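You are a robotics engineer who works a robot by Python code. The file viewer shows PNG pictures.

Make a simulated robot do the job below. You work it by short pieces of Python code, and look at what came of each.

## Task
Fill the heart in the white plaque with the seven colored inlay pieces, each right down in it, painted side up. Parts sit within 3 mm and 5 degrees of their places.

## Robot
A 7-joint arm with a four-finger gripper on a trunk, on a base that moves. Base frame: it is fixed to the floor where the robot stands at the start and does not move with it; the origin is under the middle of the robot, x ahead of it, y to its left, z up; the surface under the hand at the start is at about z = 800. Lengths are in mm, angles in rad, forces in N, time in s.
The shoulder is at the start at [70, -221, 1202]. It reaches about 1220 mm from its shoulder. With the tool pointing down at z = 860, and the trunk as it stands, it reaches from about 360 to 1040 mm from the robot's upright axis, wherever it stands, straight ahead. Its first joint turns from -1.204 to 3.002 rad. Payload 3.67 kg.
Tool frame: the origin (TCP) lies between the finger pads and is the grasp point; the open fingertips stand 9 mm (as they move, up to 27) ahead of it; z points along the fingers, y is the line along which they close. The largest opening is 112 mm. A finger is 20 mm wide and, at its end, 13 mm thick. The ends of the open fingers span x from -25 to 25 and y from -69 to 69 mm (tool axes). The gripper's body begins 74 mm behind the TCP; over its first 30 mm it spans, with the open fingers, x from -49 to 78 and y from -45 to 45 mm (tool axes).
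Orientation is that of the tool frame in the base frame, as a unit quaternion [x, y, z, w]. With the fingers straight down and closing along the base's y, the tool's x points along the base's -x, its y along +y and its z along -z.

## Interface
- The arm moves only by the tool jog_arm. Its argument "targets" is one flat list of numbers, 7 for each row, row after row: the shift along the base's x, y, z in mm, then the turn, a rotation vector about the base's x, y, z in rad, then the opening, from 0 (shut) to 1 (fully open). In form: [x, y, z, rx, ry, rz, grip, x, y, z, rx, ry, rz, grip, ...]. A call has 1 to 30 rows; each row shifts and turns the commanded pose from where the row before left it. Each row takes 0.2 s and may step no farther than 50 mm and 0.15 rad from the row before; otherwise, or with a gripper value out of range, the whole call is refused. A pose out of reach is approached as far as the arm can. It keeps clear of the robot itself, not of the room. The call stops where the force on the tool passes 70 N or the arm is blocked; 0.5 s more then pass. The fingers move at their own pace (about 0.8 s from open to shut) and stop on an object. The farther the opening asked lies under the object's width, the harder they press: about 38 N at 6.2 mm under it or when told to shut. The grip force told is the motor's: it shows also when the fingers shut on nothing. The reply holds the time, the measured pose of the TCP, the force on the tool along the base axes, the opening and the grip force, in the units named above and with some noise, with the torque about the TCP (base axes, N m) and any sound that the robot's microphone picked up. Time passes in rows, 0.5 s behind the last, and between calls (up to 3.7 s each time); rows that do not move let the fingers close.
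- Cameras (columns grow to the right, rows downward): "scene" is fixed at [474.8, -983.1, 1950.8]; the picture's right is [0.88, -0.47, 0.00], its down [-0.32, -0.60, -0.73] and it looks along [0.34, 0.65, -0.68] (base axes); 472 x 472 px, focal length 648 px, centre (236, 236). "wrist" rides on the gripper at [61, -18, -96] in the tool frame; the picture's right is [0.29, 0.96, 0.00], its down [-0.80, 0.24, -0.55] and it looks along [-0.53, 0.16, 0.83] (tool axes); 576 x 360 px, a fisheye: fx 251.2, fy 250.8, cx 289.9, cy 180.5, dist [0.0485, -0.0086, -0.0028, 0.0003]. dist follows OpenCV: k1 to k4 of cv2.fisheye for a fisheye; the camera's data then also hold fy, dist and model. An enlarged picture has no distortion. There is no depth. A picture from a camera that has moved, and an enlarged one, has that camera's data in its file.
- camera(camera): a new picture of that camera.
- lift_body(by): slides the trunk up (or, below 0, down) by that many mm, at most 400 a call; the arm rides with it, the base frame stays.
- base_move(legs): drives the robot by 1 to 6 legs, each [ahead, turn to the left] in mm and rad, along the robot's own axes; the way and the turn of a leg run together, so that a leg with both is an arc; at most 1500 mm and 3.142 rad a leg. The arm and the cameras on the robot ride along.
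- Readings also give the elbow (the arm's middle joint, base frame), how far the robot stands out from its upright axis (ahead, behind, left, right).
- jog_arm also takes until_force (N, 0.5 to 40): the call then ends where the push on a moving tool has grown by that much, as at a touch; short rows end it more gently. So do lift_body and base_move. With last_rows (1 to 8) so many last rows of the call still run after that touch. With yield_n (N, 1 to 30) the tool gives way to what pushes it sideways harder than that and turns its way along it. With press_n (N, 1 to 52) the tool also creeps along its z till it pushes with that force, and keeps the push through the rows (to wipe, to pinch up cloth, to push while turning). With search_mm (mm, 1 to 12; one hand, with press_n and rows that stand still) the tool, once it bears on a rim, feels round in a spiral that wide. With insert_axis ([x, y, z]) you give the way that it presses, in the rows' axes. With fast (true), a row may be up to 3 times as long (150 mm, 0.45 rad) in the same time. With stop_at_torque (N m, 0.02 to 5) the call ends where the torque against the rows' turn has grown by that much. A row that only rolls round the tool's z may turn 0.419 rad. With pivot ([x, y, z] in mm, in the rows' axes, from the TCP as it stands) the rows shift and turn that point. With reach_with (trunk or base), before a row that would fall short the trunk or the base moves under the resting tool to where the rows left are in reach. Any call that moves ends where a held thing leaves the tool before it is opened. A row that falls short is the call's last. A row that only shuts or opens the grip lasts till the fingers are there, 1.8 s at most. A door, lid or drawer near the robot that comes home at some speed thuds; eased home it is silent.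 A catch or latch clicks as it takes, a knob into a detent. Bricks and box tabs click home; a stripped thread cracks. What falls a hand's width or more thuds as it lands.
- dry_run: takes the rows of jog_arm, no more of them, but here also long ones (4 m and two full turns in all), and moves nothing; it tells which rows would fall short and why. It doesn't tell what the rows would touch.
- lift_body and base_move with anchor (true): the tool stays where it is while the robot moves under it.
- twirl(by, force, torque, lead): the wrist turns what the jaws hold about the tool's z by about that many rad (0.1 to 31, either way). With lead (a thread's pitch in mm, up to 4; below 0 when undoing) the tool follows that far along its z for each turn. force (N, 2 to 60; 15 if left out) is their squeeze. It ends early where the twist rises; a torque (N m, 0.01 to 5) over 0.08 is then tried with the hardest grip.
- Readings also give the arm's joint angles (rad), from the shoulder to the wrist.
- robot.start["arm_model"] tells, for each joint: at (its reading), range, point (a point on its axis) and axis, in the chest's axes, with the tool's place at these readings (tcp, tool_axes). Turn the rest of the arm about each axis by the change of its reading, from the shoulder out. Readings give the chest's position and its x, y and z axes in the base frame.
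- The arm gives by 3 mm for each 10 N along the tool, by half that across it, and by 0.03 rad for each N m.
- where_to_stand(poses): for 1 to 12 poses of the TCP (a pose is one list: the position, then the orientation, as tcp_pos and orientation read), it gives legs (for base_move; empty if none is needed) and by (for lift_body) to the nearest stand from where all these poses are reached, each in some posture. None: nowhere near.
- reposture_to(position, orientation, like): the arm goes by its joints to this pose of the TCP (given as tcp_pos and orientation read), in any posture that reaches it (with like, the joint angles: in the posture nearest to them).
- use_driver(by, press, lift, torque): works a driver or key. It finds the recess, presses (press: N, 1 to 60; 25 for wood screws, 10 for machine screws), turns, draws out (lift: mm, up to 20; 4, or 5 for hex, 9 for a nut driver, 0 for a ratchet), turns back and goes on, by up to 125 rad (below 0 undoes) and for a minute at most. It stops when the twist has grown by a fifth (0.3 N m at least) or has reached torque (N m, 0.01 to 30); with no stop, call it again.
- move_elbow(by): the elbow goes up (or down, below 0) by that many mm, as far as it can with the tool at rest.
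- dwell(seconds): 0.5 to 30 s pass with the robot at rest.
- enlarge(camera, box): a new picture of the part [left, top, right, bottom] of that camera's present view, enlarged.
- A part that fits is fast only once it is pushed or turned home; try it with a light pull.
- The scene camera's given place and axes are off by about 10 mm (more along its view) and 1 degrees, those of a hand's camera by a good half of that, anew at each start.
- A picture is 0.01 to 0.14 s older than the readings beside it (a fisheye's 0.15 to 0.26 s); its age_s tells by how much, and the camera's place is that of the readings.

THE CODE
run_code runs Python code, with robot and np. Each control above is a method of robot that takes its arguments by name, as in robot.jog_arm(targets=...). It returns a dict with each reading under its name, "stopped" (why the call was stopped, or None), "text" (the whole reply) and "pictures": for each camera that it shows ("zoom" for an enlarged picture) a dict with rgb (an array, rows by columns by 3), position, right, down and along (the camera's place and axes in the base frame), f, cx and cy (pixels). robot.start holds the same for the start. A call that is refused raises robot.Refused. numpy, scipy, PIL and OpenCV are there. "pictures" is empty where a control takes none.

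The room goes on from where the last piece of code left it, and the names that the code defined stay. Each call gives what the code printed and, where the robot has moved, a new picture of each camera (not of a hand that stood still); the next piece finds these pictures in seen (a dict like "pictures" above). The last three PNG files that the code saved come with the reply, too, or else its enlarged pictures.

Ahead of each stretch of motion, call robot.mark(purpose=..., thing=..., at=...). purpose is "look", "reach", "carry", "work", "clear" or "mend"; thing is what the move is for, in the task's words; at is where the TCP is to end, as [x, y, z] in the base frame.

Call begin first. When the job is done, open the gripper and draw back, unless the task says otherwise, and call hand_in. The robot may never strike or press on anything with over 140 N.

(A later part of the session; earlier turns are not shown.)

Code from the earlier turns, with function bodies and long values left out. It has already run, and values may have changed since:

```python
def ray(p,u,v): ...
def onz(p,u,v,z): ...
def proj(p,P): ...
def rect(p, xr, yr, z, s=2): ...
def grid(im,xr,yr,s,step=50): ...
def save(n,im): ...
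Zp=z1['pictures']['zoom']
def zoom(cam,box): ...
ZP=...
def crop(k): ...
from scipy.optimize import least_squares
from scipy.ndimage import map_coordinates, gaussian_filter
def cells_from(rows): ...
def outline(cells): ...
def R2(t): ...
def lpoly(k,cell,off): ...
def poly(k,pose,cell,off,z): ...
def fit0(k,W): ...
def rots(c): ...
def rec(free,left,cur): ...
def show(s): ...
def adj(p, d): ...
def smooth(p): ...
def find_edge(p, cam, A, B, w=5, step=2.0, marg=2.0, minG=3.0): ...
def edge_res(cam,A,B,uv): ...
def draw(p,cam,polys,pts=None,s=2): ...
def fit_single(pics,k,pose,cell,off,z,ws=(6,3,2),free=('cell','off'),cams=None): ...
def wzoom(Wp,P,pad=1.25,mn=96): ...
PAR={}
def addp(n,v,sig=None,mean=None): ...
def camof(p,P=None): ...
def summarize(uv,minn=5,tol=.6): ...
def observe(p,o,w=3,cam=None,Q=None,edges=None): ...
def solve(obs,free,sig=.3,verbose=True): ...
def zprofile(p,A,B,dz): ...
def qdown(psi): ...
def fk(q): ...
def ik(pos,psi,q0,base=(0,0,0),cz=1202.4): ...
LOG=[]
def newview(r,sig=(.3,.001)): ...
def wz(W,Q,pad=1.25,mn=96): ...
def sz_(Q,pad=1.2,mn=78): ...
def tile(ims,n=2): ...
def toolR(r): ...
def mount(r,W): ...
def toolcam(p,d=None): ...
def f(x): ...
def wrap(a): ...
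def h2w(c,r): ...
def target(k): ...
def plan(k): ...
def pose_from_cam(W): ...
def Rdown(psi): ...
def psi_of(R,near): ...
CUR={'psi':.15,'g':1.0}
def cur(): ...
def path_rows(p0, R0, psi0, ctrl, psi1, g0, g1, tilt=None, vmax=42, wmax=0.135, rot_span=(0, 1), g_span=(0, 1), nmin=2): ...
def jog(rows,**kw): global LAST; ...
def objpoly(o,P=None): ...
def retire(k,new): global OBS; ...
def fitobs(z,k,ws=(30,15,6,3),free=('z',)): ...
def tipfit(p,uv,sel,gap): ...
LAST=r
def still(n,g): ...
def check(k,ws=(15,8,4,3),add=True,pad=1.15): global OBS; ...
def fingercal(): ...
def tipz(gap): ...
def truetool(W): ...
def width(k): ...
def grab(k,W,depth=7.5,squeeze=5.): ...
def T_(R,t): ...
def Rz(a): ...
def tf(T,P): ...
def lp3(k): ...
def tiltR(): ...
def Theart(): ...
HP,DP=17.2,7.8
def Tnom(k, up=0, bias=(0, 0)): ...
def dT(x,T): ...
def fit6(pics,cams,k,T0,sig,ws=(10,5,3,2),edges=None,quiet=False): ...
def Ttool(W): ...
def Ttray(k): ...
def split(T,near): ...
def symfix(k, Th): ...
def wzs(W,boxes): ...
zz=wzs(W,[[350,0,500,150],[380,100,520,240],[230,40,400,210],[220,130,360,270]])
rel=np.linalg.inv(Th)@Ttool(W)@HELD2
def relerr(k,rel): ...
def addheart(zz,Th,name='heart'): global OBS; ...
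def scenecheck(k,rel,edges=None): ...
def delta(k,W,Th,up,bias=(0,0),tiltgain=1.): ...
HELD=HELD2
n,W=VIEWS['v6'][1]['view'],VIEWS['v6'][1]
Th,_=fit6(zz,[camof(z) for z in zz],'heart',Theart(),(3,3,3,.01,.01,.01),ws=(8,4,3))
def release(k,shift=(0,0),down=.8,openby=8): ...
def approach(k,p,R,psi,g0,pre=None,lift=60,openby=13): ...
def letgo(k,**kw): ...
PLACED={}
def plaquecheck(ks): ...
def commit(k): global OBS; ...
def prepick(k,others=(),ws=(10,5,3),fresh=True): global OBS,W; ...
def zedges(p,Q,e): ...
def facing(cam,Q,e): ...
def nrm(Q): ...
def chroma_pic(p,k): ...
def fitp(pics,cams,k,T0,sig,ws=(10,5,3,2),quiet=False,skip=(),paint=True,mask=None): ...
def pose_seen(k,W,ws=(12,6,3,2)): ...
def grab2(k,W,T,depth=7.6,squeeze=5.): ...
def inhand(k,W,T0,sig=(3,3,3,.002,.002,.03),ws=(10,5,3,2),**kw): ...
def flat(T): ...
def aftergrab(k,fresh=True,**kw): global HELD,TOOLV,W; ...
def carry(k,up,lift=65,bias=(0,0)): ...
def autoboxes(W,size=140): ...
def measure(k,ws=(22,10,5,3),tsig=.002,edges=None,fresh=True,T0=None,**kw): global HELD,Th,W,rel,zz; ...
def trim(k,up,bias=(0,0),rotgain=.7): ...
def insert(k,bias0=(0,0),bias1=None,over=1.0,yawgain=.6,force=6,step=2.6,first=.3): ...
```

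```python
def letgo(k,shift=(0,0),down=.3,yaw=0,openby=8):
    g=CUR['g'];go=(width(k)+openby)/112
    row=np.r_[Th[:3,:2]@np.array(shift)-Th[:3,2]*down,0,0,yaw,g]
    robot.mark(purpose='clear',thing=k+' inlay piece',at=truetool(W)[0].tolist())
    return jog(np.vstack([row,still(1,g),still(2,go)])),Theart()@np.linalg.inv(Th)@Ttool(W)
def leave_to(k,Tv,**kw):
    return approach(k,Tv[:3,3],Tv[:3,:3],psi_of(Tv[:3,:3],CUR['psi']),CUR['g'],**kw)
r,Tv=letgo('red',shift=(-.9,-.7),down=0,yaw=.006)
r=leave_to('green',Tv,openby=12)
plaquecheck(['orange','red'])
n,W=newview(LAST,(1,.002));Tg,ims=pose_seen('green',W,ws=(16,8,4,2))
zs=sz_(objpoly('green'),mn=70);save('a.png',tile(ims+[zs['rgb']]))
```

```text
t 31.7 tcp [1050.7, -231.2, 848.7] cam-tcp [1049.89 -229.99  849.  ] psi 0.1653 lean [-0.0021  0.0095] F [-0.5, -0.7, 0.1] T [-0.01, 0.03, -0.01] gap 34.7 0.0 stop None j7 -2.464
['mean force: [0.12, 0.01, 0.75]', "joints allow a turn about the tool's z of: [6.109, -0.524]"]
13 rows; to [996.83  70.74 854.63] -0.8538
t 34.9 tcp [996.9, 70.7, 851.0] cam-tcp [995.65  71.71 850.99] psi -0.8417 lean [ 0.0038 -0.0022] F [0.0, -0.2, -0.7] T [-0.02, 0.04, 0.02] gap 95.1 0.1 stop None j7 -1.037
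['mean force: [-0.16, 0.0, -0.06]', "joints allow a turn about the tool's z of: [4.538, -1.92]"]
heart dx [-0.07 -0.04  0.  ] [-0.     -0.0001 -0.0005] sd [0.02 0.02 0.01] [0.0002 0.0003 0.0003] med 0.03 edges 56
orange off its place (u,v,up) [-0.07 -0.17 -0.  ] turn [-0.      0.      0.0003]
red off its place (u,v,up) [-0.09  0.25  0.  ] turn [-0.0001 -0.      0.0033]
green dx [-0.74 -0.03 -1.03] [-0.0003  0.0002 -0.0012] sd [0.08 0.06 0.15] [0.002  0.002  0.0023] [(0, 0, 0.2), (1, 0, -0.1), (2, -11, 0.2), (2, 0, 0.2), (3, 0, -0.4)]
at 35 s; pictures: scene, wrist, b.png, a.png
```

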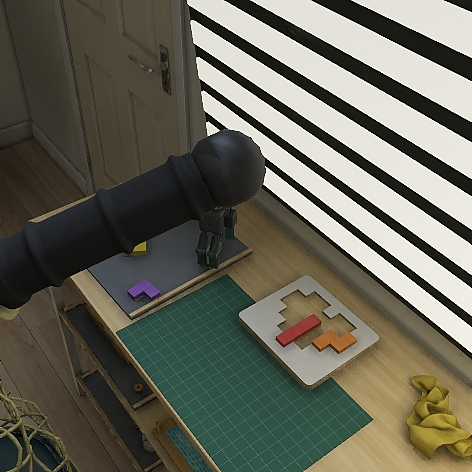

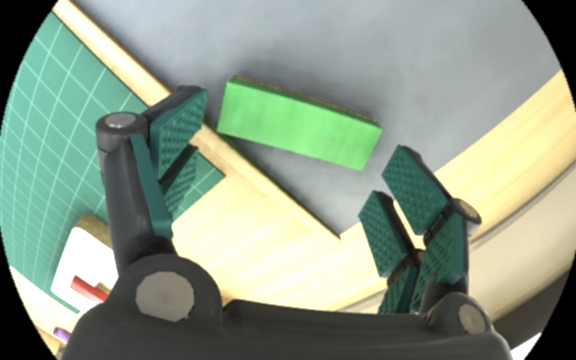

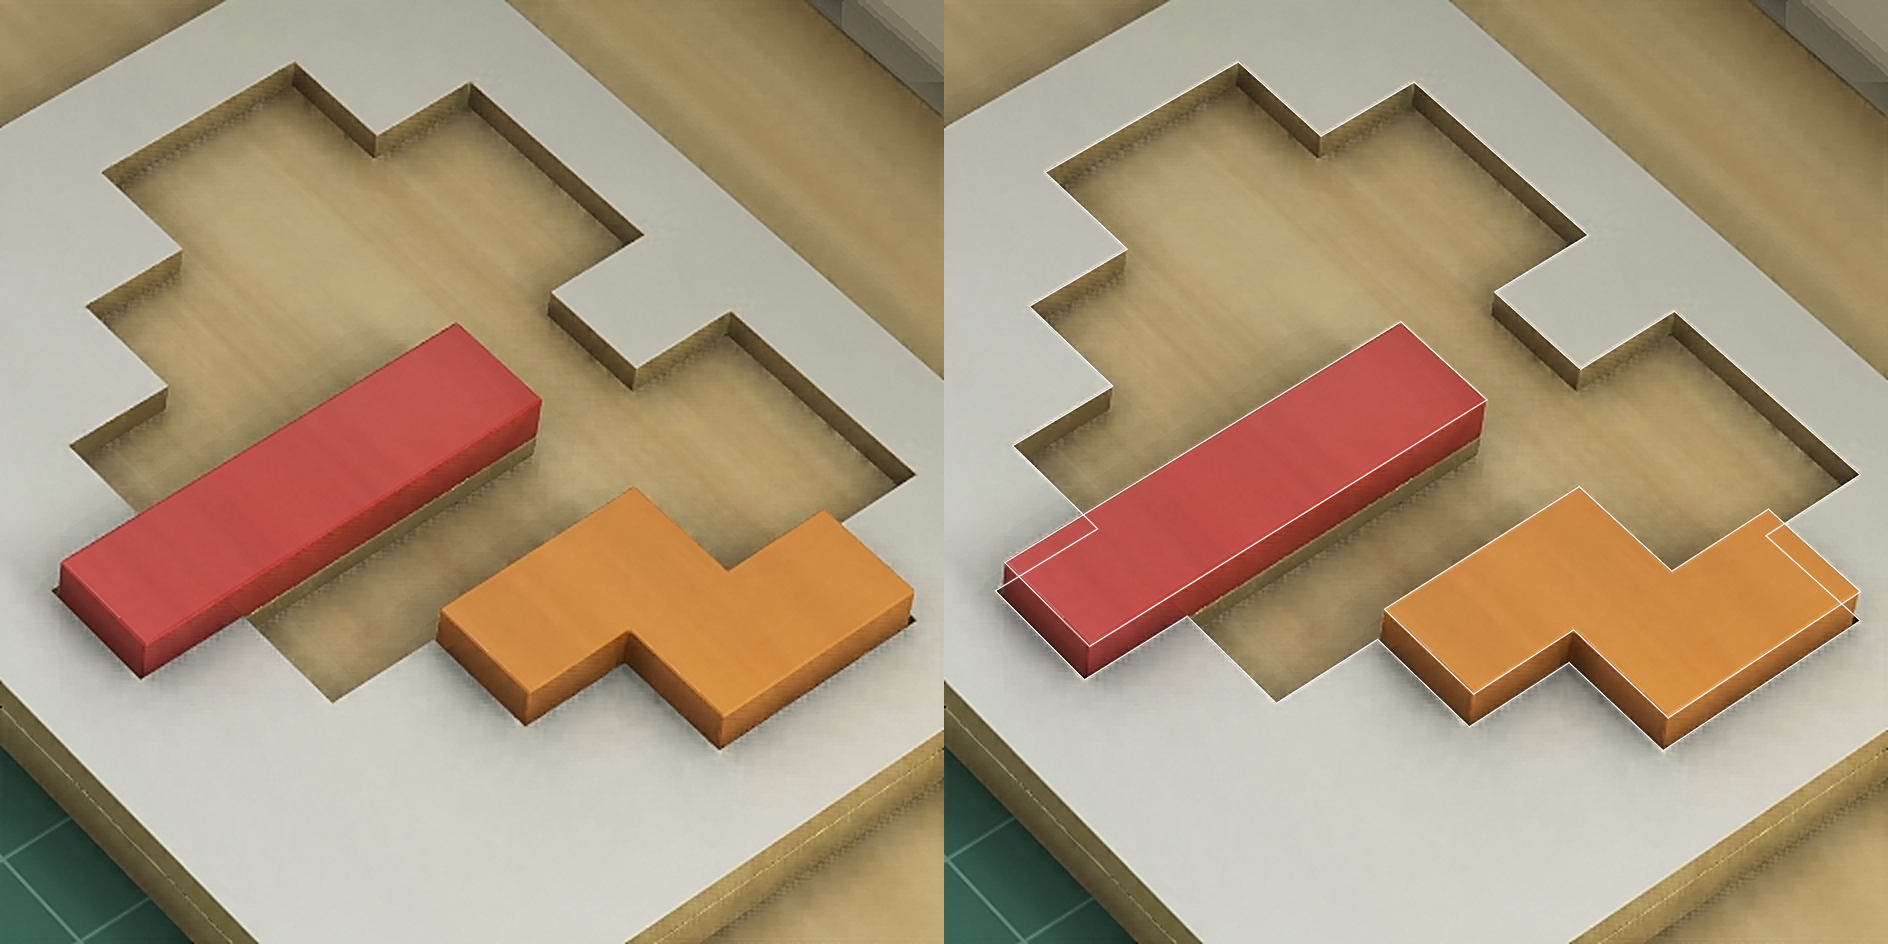

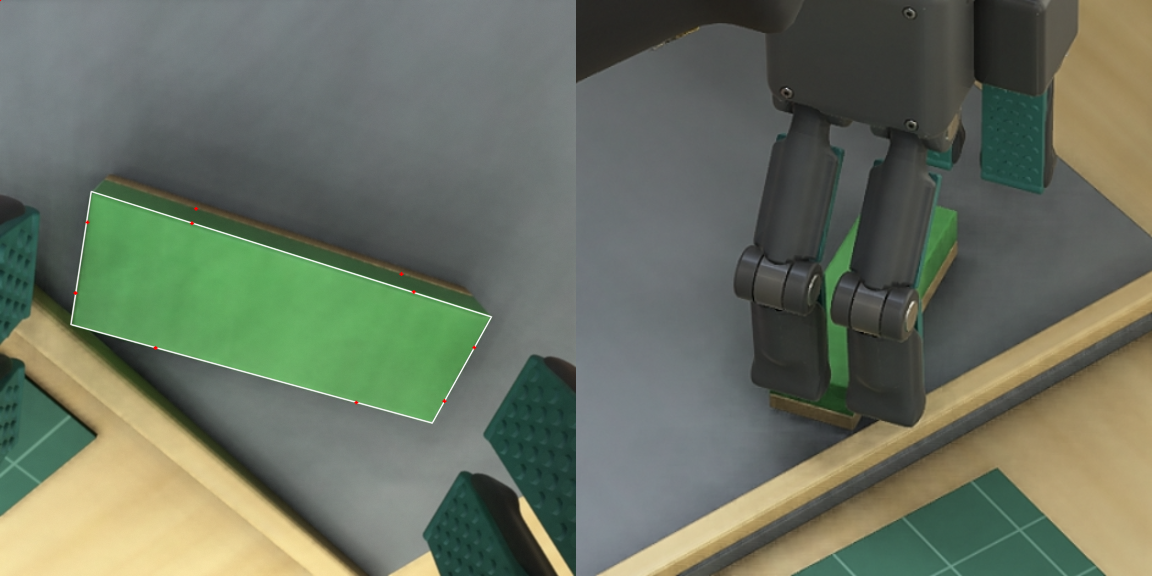

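```python
def tips(gap,show=True):
    z0=tipz(gap)-.3;out={};ims=[]
    for side in (-1,1):
        Pc=np.array([[25,side*gap/2,z0],[-25,side*gap/2,z0],[25,side*gap/2,z0-15]]);uv=proj(toolcam(W),Pc);c=(uv.max(0)+uv.min(0))/2
        z=zoom('wrist',np.round([c[0]-62,c[1]-62,c[0]+62,c[1]+62]));cam=toolcam(z);pts=[];Qs=[]
        for nm,(a,b) in {'camside':(24,6),'farside':(-6,-24)}.items():
            A=np.array([a,side*(gap/2+.35),z0]);B=np.array([b,side*(gap/2+.35),z0]);Qs.append(np.array([A,B]))
            s=summarize(find_edge(z,cam,A,B,22,step=1.2,marg=1),tol=1)
            if s is not None: out[(nm,side)]=(cam,a,b,s[0]);pts.append(s[0])
        ims.append(draw(z,cam,Qs,np.vstack(pts+[np.zeros((1,2))]),s=1))
    for nm in ('camside','farside'):
        if (nm,1) in out and (nm,-1) in out:
            def f(x): return np.concatenate([edge_res(out[nm,s][0],np.array([out[nm,s][1],s*x[0],x[1]]),np.array([out[nm,s][2],s*x[0],x[1]]),out[nm,s][3]) for s in (-1,1)])
            s_=least_squares(f,[gap/2,z0]);print(nm,'gap',round(2*s_.x[0]-.7,2),'tip',round(s_.x[1]+.3,2),'model',round(tipz(gap),2))
    return ims
save('a.png',tile(tips(95.1)))
```

```text
camside gap 95.27 tip 17.01 model 16.61
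at 35 s; pictures: a.png
```

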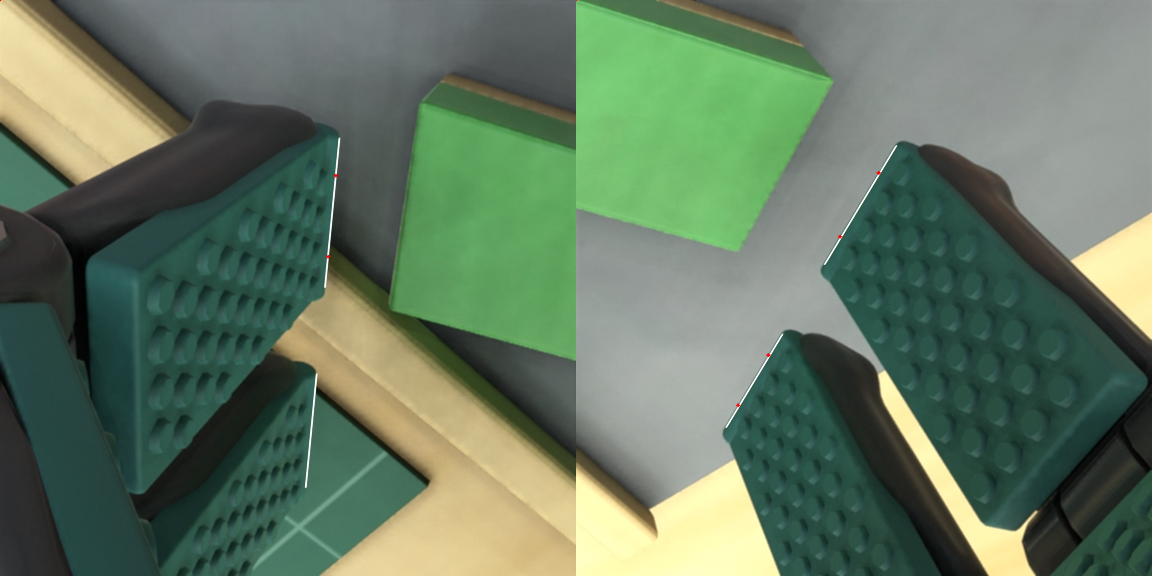

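```python
r=grab2('green',W,Tg,depth=7.0,squeeze=4.2);aftergrab('green')
save('c.png',tile(tips(LAST['finger_gap'])))
```

```text
from [995.65  71.71 850.99] -0.8417 to [996.08  70.7  838.39] -0.855
t 36.7 tcp [997.0, 68.1, 838.3] cam-tcp [995.8   68.44 839.92] psi -0.8576 lean [-0.0037  0.0001] F [-0.2, -0.2, 1.8] T [-0.02, -0.03, 0.01] gap 83.4 21.6 stop None j7 -1.023
['mean force: [0.03, 0.2, 0.2]', "joints allow a turn about the tool's z of: [4.538, -1.92]"]
green dx [ 0.72 -2.2  -0.29] [0.0004 0.0002 0.0068] sd [0.08 0.06 0.13] [0.002  0.002  0.0026] [(0, 0, 0.4), (1, 0, -0.2), (2, -11, 0.5), (2, 0, 0.2), (3, 0, -1.0)]
 in hand [16.67  0.06 13.53] normal [-0.0002  0.0004 -1.    ]
fingertips under the top by 6.78 tool by sight [998.01  69.35 839.58]
farside gap 82.58 tip 21.04 model 20.32
at 37 s; pictures: scene, wrist, a.png, c.png
```

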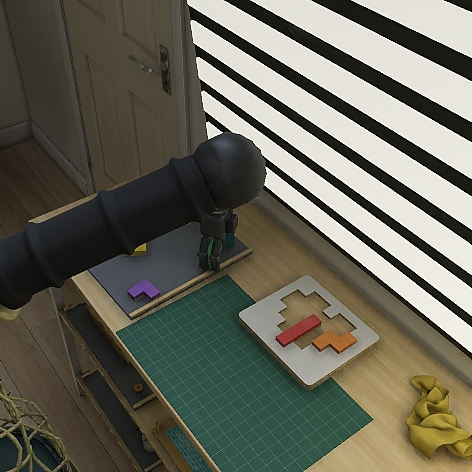

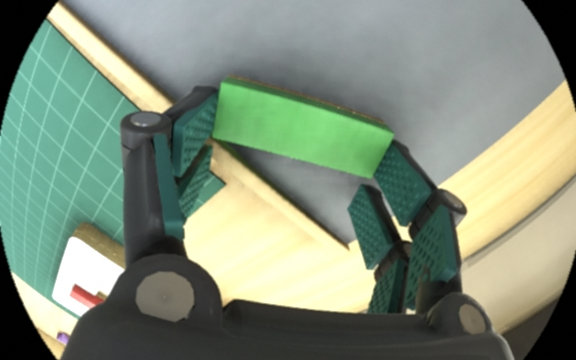

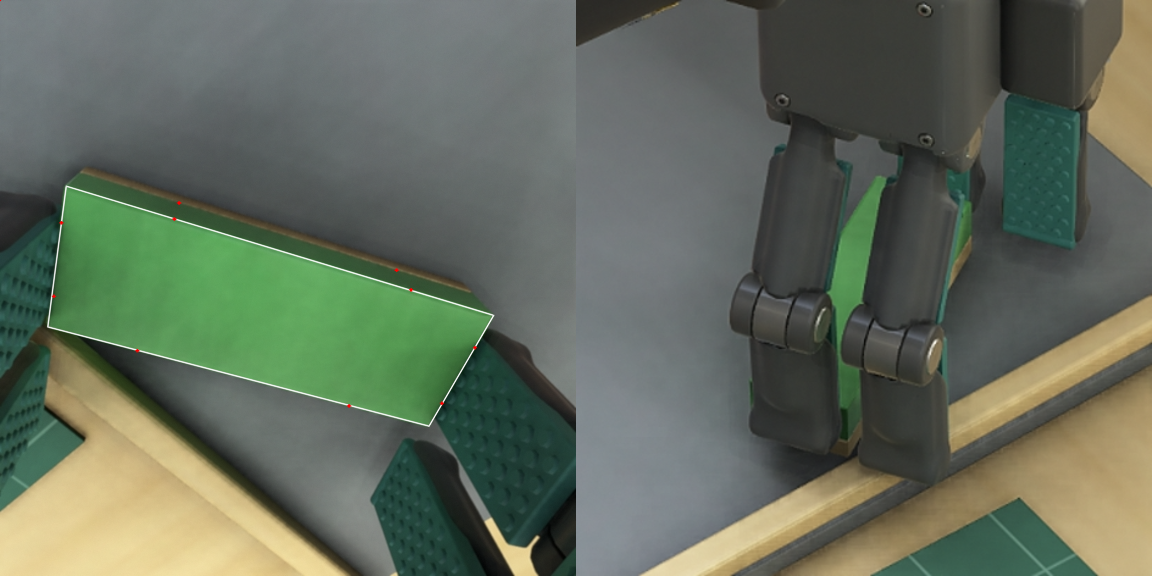

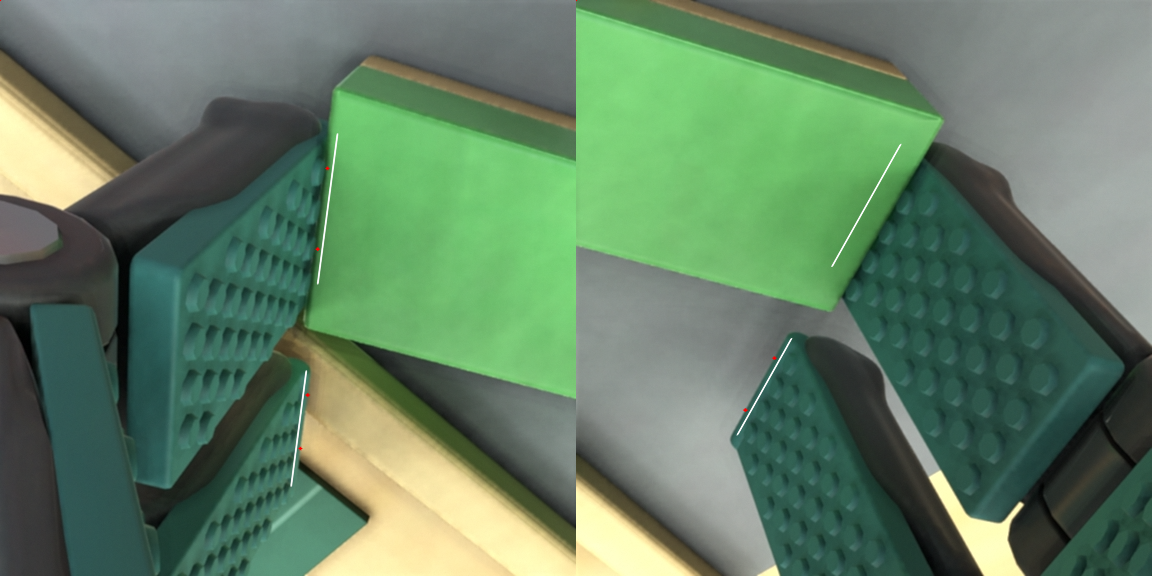

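```python
r=carry('green',HP+4.5,bias=(-.2,2))
measure('green')
```

```text
14 rows; to [1073.23 -272.08  866.57] -1.4042 [-0.0026  0.0133 -0.    ]
[[  8.7  -39.51  -2.03  -0.     0.    -0.07]
 [  8.59 -38.99  -6.45  -0.     0.    -0.07]
 [  4.19 -19.   -19.34   0.     0.     0.  ]
 [  0.06  -0.29 -11.04   0.     0.     0.  ]]
t 40.0 tcp [1070.9, -273.9, 867.6] cam-tcp [1071.68 -272.54  868.14] psi -1.4069 lean [-0.0041  0.0142] F [0.4, -0.2, 0.0] T [-0.03, 0.01, 0.02] gap 83.4 21.8 stop None j7 -1.042
['mean force: [-0.01, 0.03, -0.64]', "joints allow a turn about the tool's z of: [4.538, -1.92]"]
green dx [0.02 0.11 0.2 ] [0.0004 0.0001 0.0002] sd [0.08 0.06 0.14] [0.002  0.002  0.0027] [(0, 0, 0.6), (1, 0, -0.2), (2, -11, 0.4), (2, 0, 0.4), (3, 0, -0.6)]
 in hand [16.68  0.17 13.73] normal [-0.0003  0.0007 -1.    ]
heart dx [-1.44  0.21 -0.42] [0.0082 0.0027 0.0067] sd [0.03 0.02 0.08] [0.0008 0.0014 0.0003] med 0.21 edges 12
green off its place (u,v,up) [-0.02  1.65 23.67] turn [-0.0002 -0.0096 -0.0097]
at 40 s; pictures: scene, wrist, a.png
```

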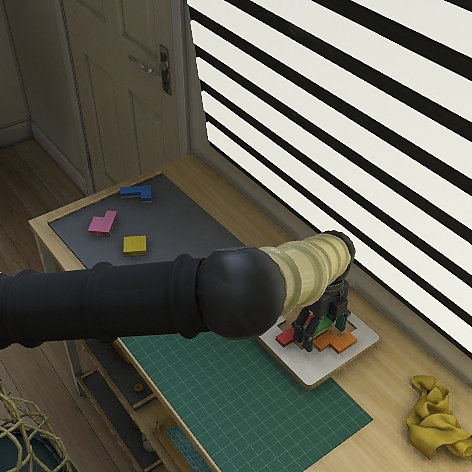

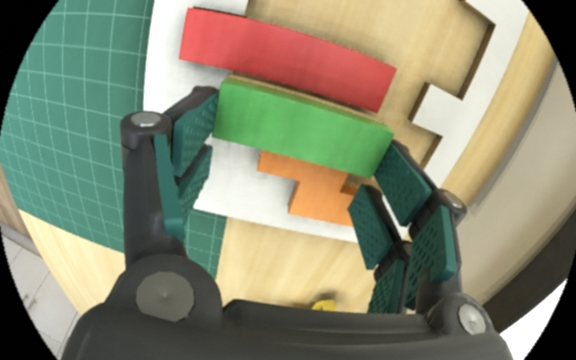

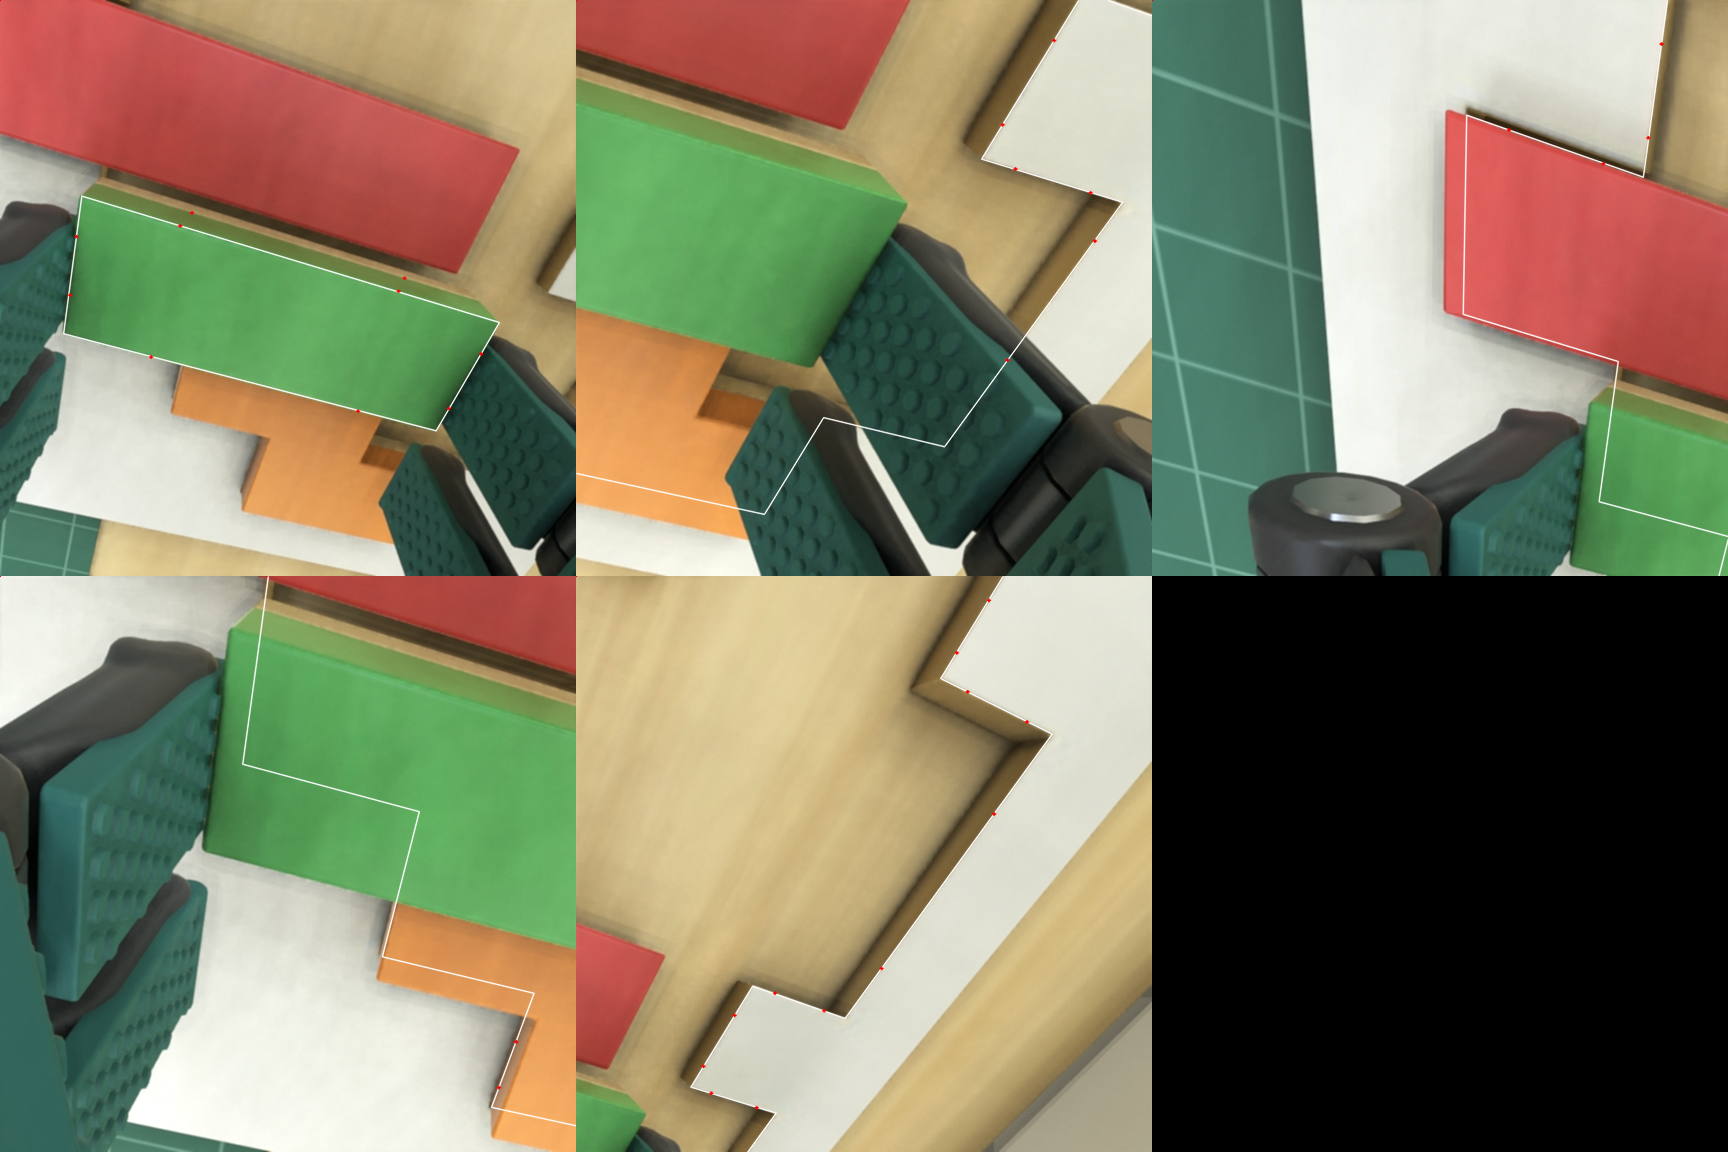

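```python
def white_pic(p):
    if '_w' not in p:
        m=p['rgb'].astype(np.float32).min(2);p['_w']={'rgb':None,'_s':np.repeat(gaussian_filter(m,.8)[...,None],3,2)/1.7,'m':gaussian_filter(m,1.5),'M':gaussian_filter(p['rgb'].astype(np.float32).max(2),1.5)}
    return p['_w']
# outer rectangle of the plaque, from the first scene enlargements
RECT=np.array([-120.,120.,-120.,92.])
def rectpoly(b): return np.array([[b[0],b[2],0],[b[1],b[2],0],[b[1],b[3],0],[b[0],b[3],0]])
cs=(onz(camof(dict(Zp,cam='scene')),np.array([26,228,440,232.]),np.array([188,74,258,399.]),821.5));print(tf(np.linalg.inv(Theart()),cs).round(1))
for it,w in enumerate((14,6,3)):
    Q=tf(Theart(),rectpoly(RECT));new=RECT.copy()
    for e,(ax,ib) in enumerate([(1,2),(0,1),(1,3),(0,0)]):
        vals=[]
        for p in ZP[1:]:
            c=camof(p);uv=find_edge(white_pic(p),c,Q[e],Q[(e+1)%4],w,step=4,marg=18)
            if len(uv):
                d=ray(c,uv[:,0],uv[:,1]);T=Theart();t=((T[:3,3]-c['position'])@T[:3,2])/(d@T[:3,2]);vals+=list(tf(np.linalg.inv(T),c['position']+d*t[:,None])[:,ax])
        new[ib]=np.median(vals)
        if it==2: print(e,len(vals),np.median(vals).round(2),np.std(vals).round(2))
    RECT=new
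print(RECT)
```

```text
[[-120.8 -116.7   -1.7]
 [-118.8   89.8    1.2]
 [ 118.1   89.8    1.2]
 [ 117.9 -118.    -1.7]]
0 68 -121.91 0.02
1 60 121.89 0.01
2 65 93.92 0.03
3 50 -121.93 0.03
[-121.9329  121.8925 -121.9062   93.922 ]
at 40 s; pictures: none, as the robot has not moved
```

```python
from matplotlib.path import Path as MPath
```

```text
Traceback (most recent call last):
  File "code44", line 2, in <module>
    from matplotlib.path import Path as MPath
ModuleNotFoundError: No module named 'matplotlib'
at 40 s; pictures: none, as the robot has not moved
```

```python
def inpoly(P,L):
    x,y=P[...,0],P[...,1];ins=np.zeros(x.shape,bool)
    for a,b in zip(L,np.roll(L,-1,0)):
        if abs(a[1]-b[1])>1e-9: ins^=((a[1]>y)!=(b[1]>y))&(x<a[0]+(y-a[1])*(b[0]-a[0])/(b[1]-a[1]))
    return ins
def occluded(P,C,bodies,m=.45):
    occ=np.zeros(len(P),bool)
    for k,T in bodies:
        Ti=np.linalg.inv(T);p=tf(Ti,P);c=tf(Ti,C[None])[0];L=lpoly(k,PAR['cell'][0],PAR['offp'][0]+m)
        for z in np.linspace(0,-HP,8):
            t=(z-p[:,2])/(c[2]-p[:,2]);occ|=(t>1e-4)&inpoly(p+t[:,None]*(c-p),L)
    return occ
def register(pics,cams,T0,held=None,ws=(22,10,5,3),sig=(3,3,3,.004,.004,.01)):
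    Lh=lp3('heart');Lr=rectpoly(RECT);sig=np.array(sig,float);x=np.zeros(6)
    segs=[(Lh[e],Lh[(e+1)%len(Lh)],1,2.,2.) for e in range(len(Lh))]+[(Lr[e],Lr[(e+1)%4],-1,4.,18.) for e in range(4)]
    for w in ws:
        T=dT(x,T0);bodies=[(k,T@v) for k,v in PLACED.items()]+([held] if held else []);ob=[]
        for p,c in zip(pics,cams):
            wp=white_pic(p)
            for a,b,sd,step,marg in segs:
                A,B=tf(T,np.array([a,b]));uv=find_edge(wp,c,A,B,w,step=step,marg=marg,minG=5)
                if len(uv)<4: continue
                d=ray(c,uv[:,0],uv[:,1]);t=((T[:3,3]-c['position'])@T[:3,2])/(d@T[:3,2]);P=c['position']+d*t[:,None]
                u=(B-A)/np.linalg.norm(B-A);Pl=A+((P-A)@u)[:,None]*u;nw=np.cross(u,T[:3,2])*sd
                q=proj(c,P+nw);dn=q-uv;dn/=np.linalg.norm(dn,axis=1,keepdims=True)
                g=lambda im,s: map_coordinates(im,[uv[:,1]+s*dn[:,1]-.5,uv[:,0]+s*dn[:,0]-.5],order=1,mode='nearest')
                ok=~occluded(Pl,c['position'],bodies)&(g(wp['m'],4)>g(wp['m'],-3)+15)&(g(wp['m'],4)>.8*g(wp['M'],4))&(g(wp['m'],4)>70)
                s=summarize(uv[ok],minn=4,tol=.7)
                if s is not None: ob.append((p,c,np.array([a,b]),s[0],min(1,np.sqrt(s[1]/12))))
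        def f(x):
            T=dT(x,T0);r=np.concatenate([edge_res(c,*tf(T,ab),uv)*wt/.3 for p,c,ab,uv,wt in ob])
            return np.r_[np.sign(r)*np.sqrt(2*np.log1p(r*r/2)+1e-18),x/sig]
        s=least_squares(f,x,x_scale=sig);x=s.x
    T=dT(x,T0);res=np.concatenate([edge_res(c,*tf(T,ab),uv) for p,c,ab,uv,wt in ob]);sd=np.sqrt(np.diag(np.linalg.inv(s.jac.T@s.jac)))
    print('plaque dx',x[:3].round(2),x[3:].round(4),'sd',sd[:3].round(2),sd[3:].round(4),'med/max',np.median(np.abs(res)).round(2),np.abs(res).max().round(1),'edges',len(ob))
    return T,[draw(p,c,[tf(T,Lh)]+[tf(T@v,lp3(k)) for k,v in PLACED.items()],np.vstack([o[3] for o in ob if o[0] is p]+[np.zeros((1,2))]),s=1) for p,c in zip(pics,cams)]
GRIDB=[[x,y,x+150,y+150] for x,y in [(110,0),(240,0),(370,0),(110,130),(240,130),(370,130)]]
def measure(k,tsig=.002,fresh=True,**kw):
    global HELD,W,Th,rel,zz
    if fresh: n,W=newview(LAST,(1,.002))
    HELD,im0=inhand(k,W,HELD,sig=(2,2,2,tsig,tsig,.03),ws=(6,3,2),**kw)
    zz=wzs(W,GRIDB)
    Th,ims=register(zz,[camof(z) for z in zz],Theart(),held=(k,Ttool(W)@HELD))
    rel=np.linalg.inv(Th)@Ttool(W)@HELD;relerr(k,rel)
    save('a.png',tile(ims,3));save('b.png',im0[0])
def seen_placed(k):
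    z=wz(W,tf(Th@PLACED[k],lp3(k)),1.15)
    T,_=fitp([z],[camof(z)],k,Th@PLACED[k],(1,1,.2,.001,.001,.02),ws=(5,3,2),paint=False);relerr(k,np.linalg.inv(Th)@T)
measure('green',fresh=False);seen_placed('red');seen_placed('orange')
```

```text
green dx [-0.01 -0.01  0.  ] [0.0004 0.0001 0.0003] sd [0.08 0.07 0.14] [0.002  0.002  0.0026] [(0, 0, 0.5), (1, 0, -0.1), (2, -11, 0.3), (2, 0, 0.4), (3, 0, -0.7)]
 in hand [16.68  0.16 13.74] normal [-0.0004  0.0011 -1.    ]
plaque dx [-1.72  0.61 -0.26] [ 0.0011 -0.0003  0.0004] sd [0.03 0.02 0.03] [0.0004 0.0006 0.0003] med/max 0.11 1.3 edges 19
green off its place (u,v,up) [ 0.84  2.1  23.35] turn [-0.0023 -0.0022 -0.0036]
red dx [-0.27 -0.66  0.17] [ 0.     -0.     -0.0021] sd [0.06 0.08 0.11] [0.001  0.001  0.0023] [(0, 0, 0.0), (1, 0, 0.1), (3, 0, 0.1)]
red off its place (u,v,up) [ 0.51 -0.13  0.17] turn [-0.0001  0.      0.0011]
orange dx [ 0.03 -0.53 -0.08] [-0.0001 -0.     -0.0023] sd [0.11 0.14 0.19] [0.001  0.001  0.0021] [(0, 0, -0.1), (1, 0, -1.4), (2, 0, -0.0), (4, 0, -1.1), (5, 0, -0.2)]
orange off its place (u,v,up) [ 0.45 -0.23 -0.08] turn [-0.    -0.    -0.002]
at 40 s; pictures: a.png, b.png
```

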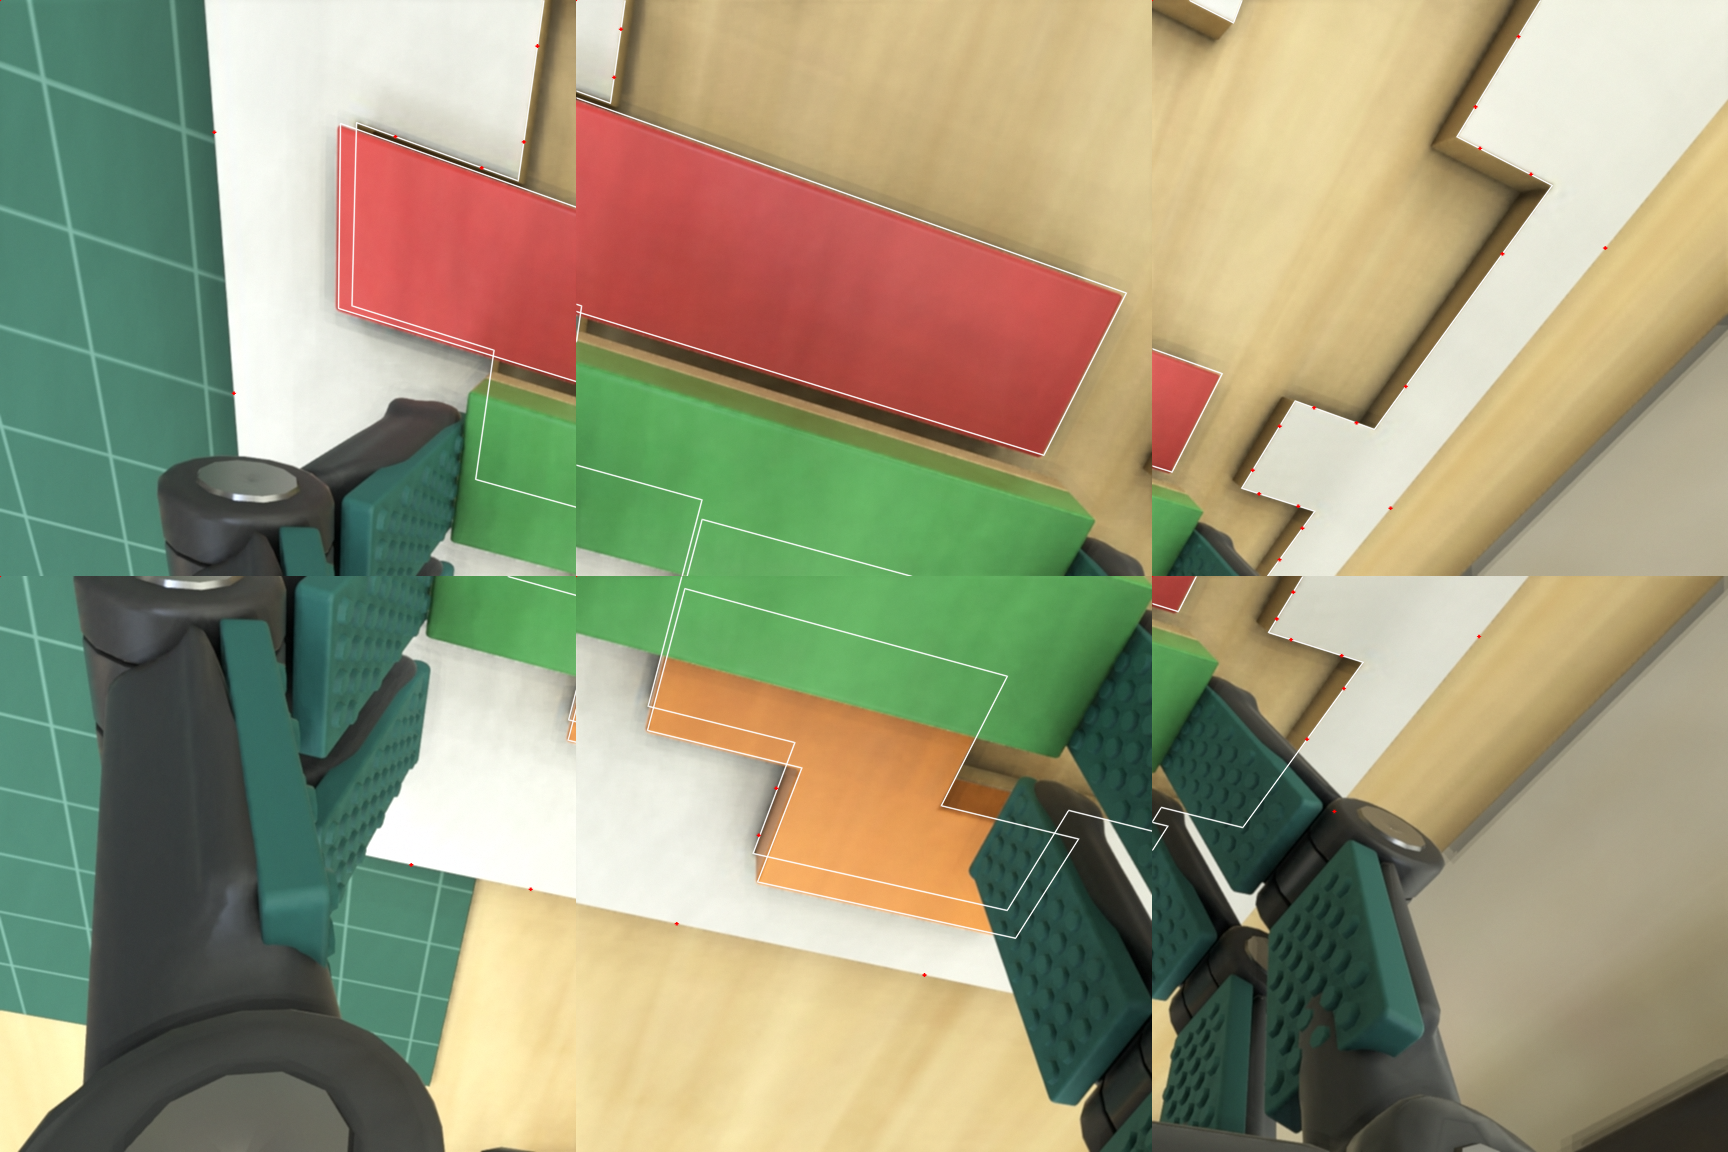

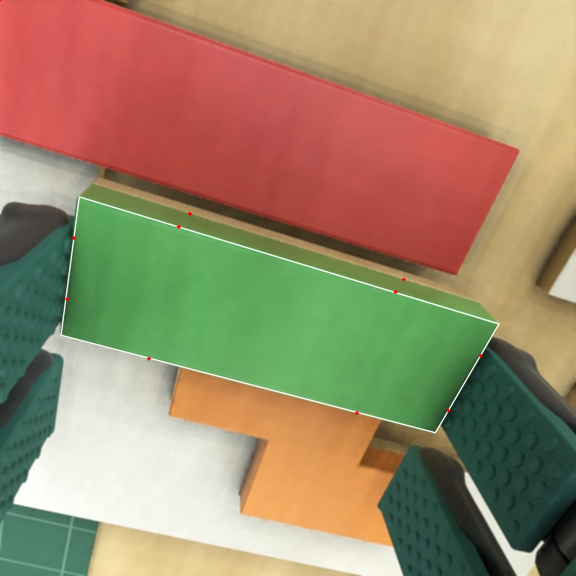

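```python
PLACED['red'][:2,3]+=[.45,-.35];PLACED['orange'][:2,3]+=[.45,-.15]
r=trim('green',HP+2,(-.1,2.0));measure('green')
```

```text
trim [-0.273  0.884 -4.186  0.002 -0.001  0.003]
t 41.0 tcp [1073.5, -271.9, 862.2] cam-tcp [1071.87 -272.18  863.03] psi -1.4061 lean [-0.0058  0.0148] F [0.2, -0.2, 0.6] T [-0.01, -0.03, 0.01] gap 83.4 22.0 stop None j7 -1.038
['mean force: [-0.11, 0.18, -0.13]', "joints allow a turn about the tool's z of: [4.538, -1.92]"]
green dx [-0.01  0.02  0.03] [ 0.0004  0.0001 -0.0004] sd [0.08 0.06 0.14] [0.002  0.002  0.0026] [(0, 0, 0.6), (1, 0, -0.1), (2, -11, 0.3), (2, 0, 0.5), (3, 0, -0.7)]
 in hand [16.66  0.18 13.76] normal [-0.0004  0.0015 -1.    ]
plaque dx [-0.63 -1.15 -1.62] [-0.001   0.0007  0.0012] sd [0.03 0.02 0.02] [0.0004 0.0005 0.0002] med/max 0.08 1.7 edges 20
green off its place (u,v,up) [-1.33  1.55 19.45] turn [-0.0022 -0.0018 -0.0032]
at 41 s; pictures: scene, wrist, a.png, b.png
```

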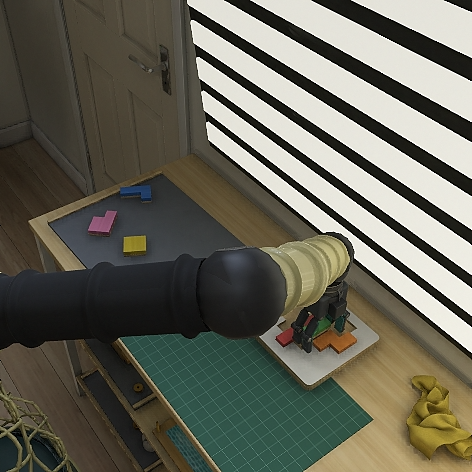

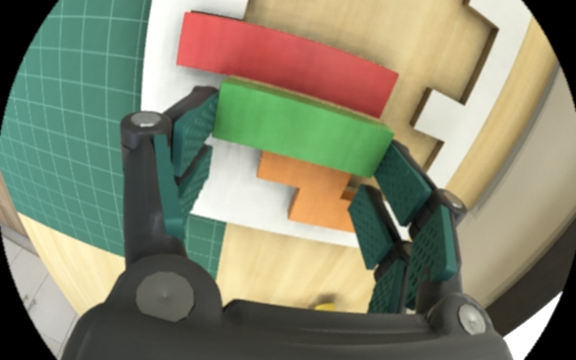

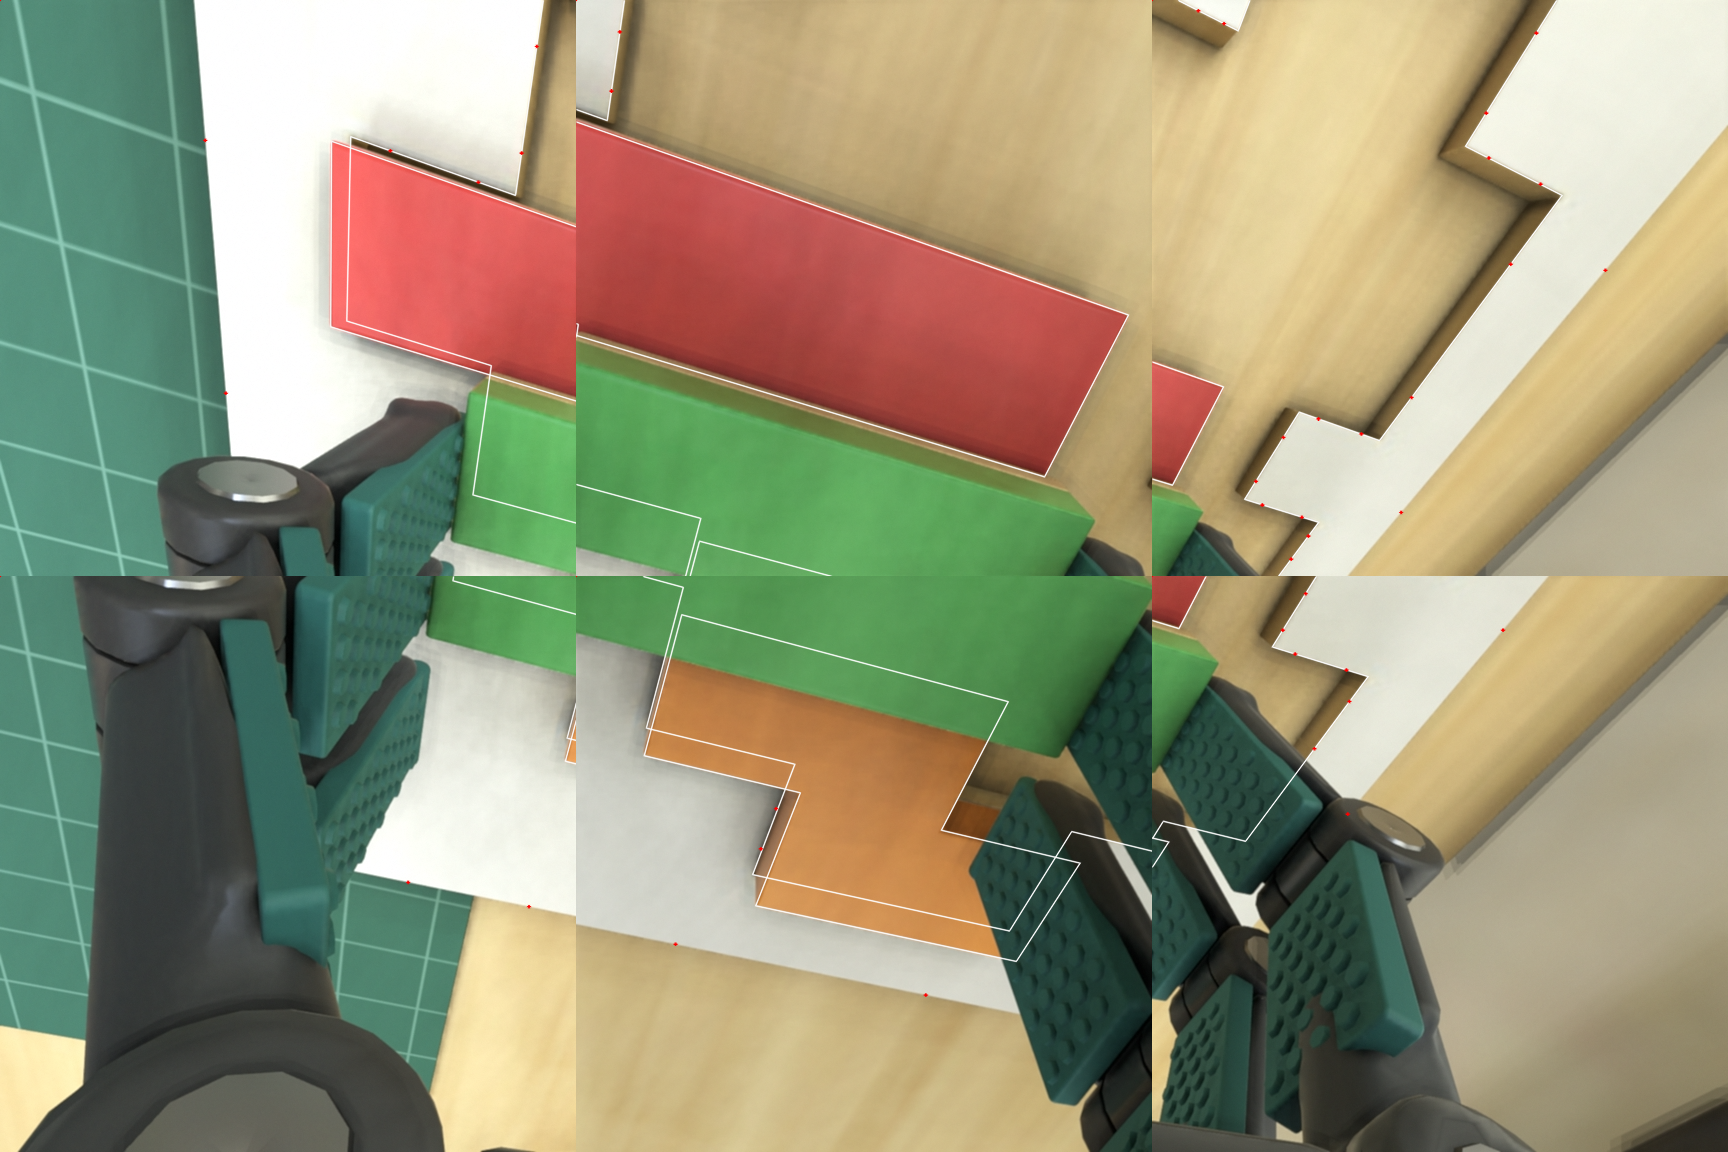

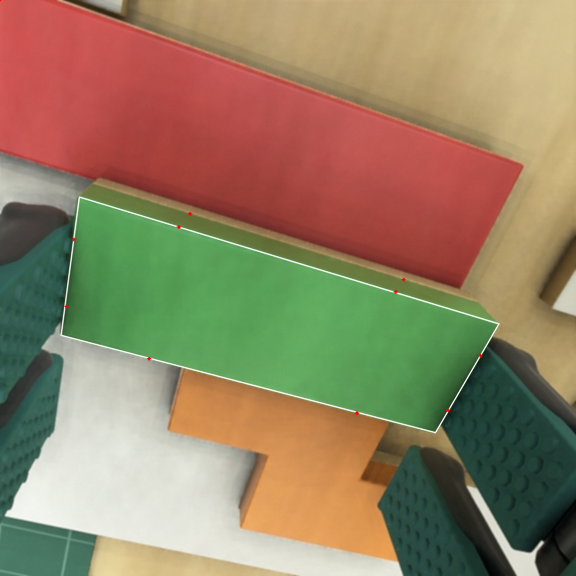

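```python
r=trim('green',HP+1.4,(.05,2.0),rotgain=.3);measure('green')
for r_,p_,R_ in LOG[-3:]: print(r_['joint angles'],r_['chest position'])
```

```text
trim [ 0.685 -1.307 -0.88   0.001 -0.001  0.001]
t 41.7 tcp [1072.7, -272.3, 862.4] cam-tcp [1072.23 -272.23  860.98] psi -1.408 lean [-0.0047  0.014 ] F [0.0, -0.9, -0.2] T [-0.02, -0.03, 0.03] gap 83.4 21.4 stop None j7 -1.04
['mean force: [-0.19, -0.05, -0.2]', "joints allow a turn about the tool's z of: [4.538, -1.92]"]
green dx [ 0.01 -0.02 -0.03] [0.0004 0.0001 0.0001] sd [0.08 0.07 0.14] [0.002  0.002  0.0026] [(0, 0, 0.6), (1, 0, -0.2), (2, -11, 0.3), (2, 0, 0.4), (3, 0, -0.8)]
 in hand [16.67  0.16 13.74] normal [-0.0005  0.0018 -1.    ]
plaque dx [-0.97  0.12 -2.12] [ 0.     -0.0005 -0.001 ] sd [0.03 0.02 0.03] [0.0004 0.0006 0.0002] med/max 0.09 1.4 edges 19
green off its place (u,v,up) [ 0.11  2.16 18.01] turn [-0.003  -0.0016 -0.0031]
[2.094, 0.808, 0.534, 1.663, 1.946, 0.951, -1.042] [258.7, 17.9, 1202.1]
[2.087, 0.806, 0.534, 1.665, 1.943, 0.944, -1.038] [258.8, 17.8, 1202.1]
[2.086, 0.806, 0.534, 1.662, 1.943, 0.944, -1.04] [258.7, 17.9, 1202.1]
at 42 s; pictures: scene, wrist, a.png, b.png
```

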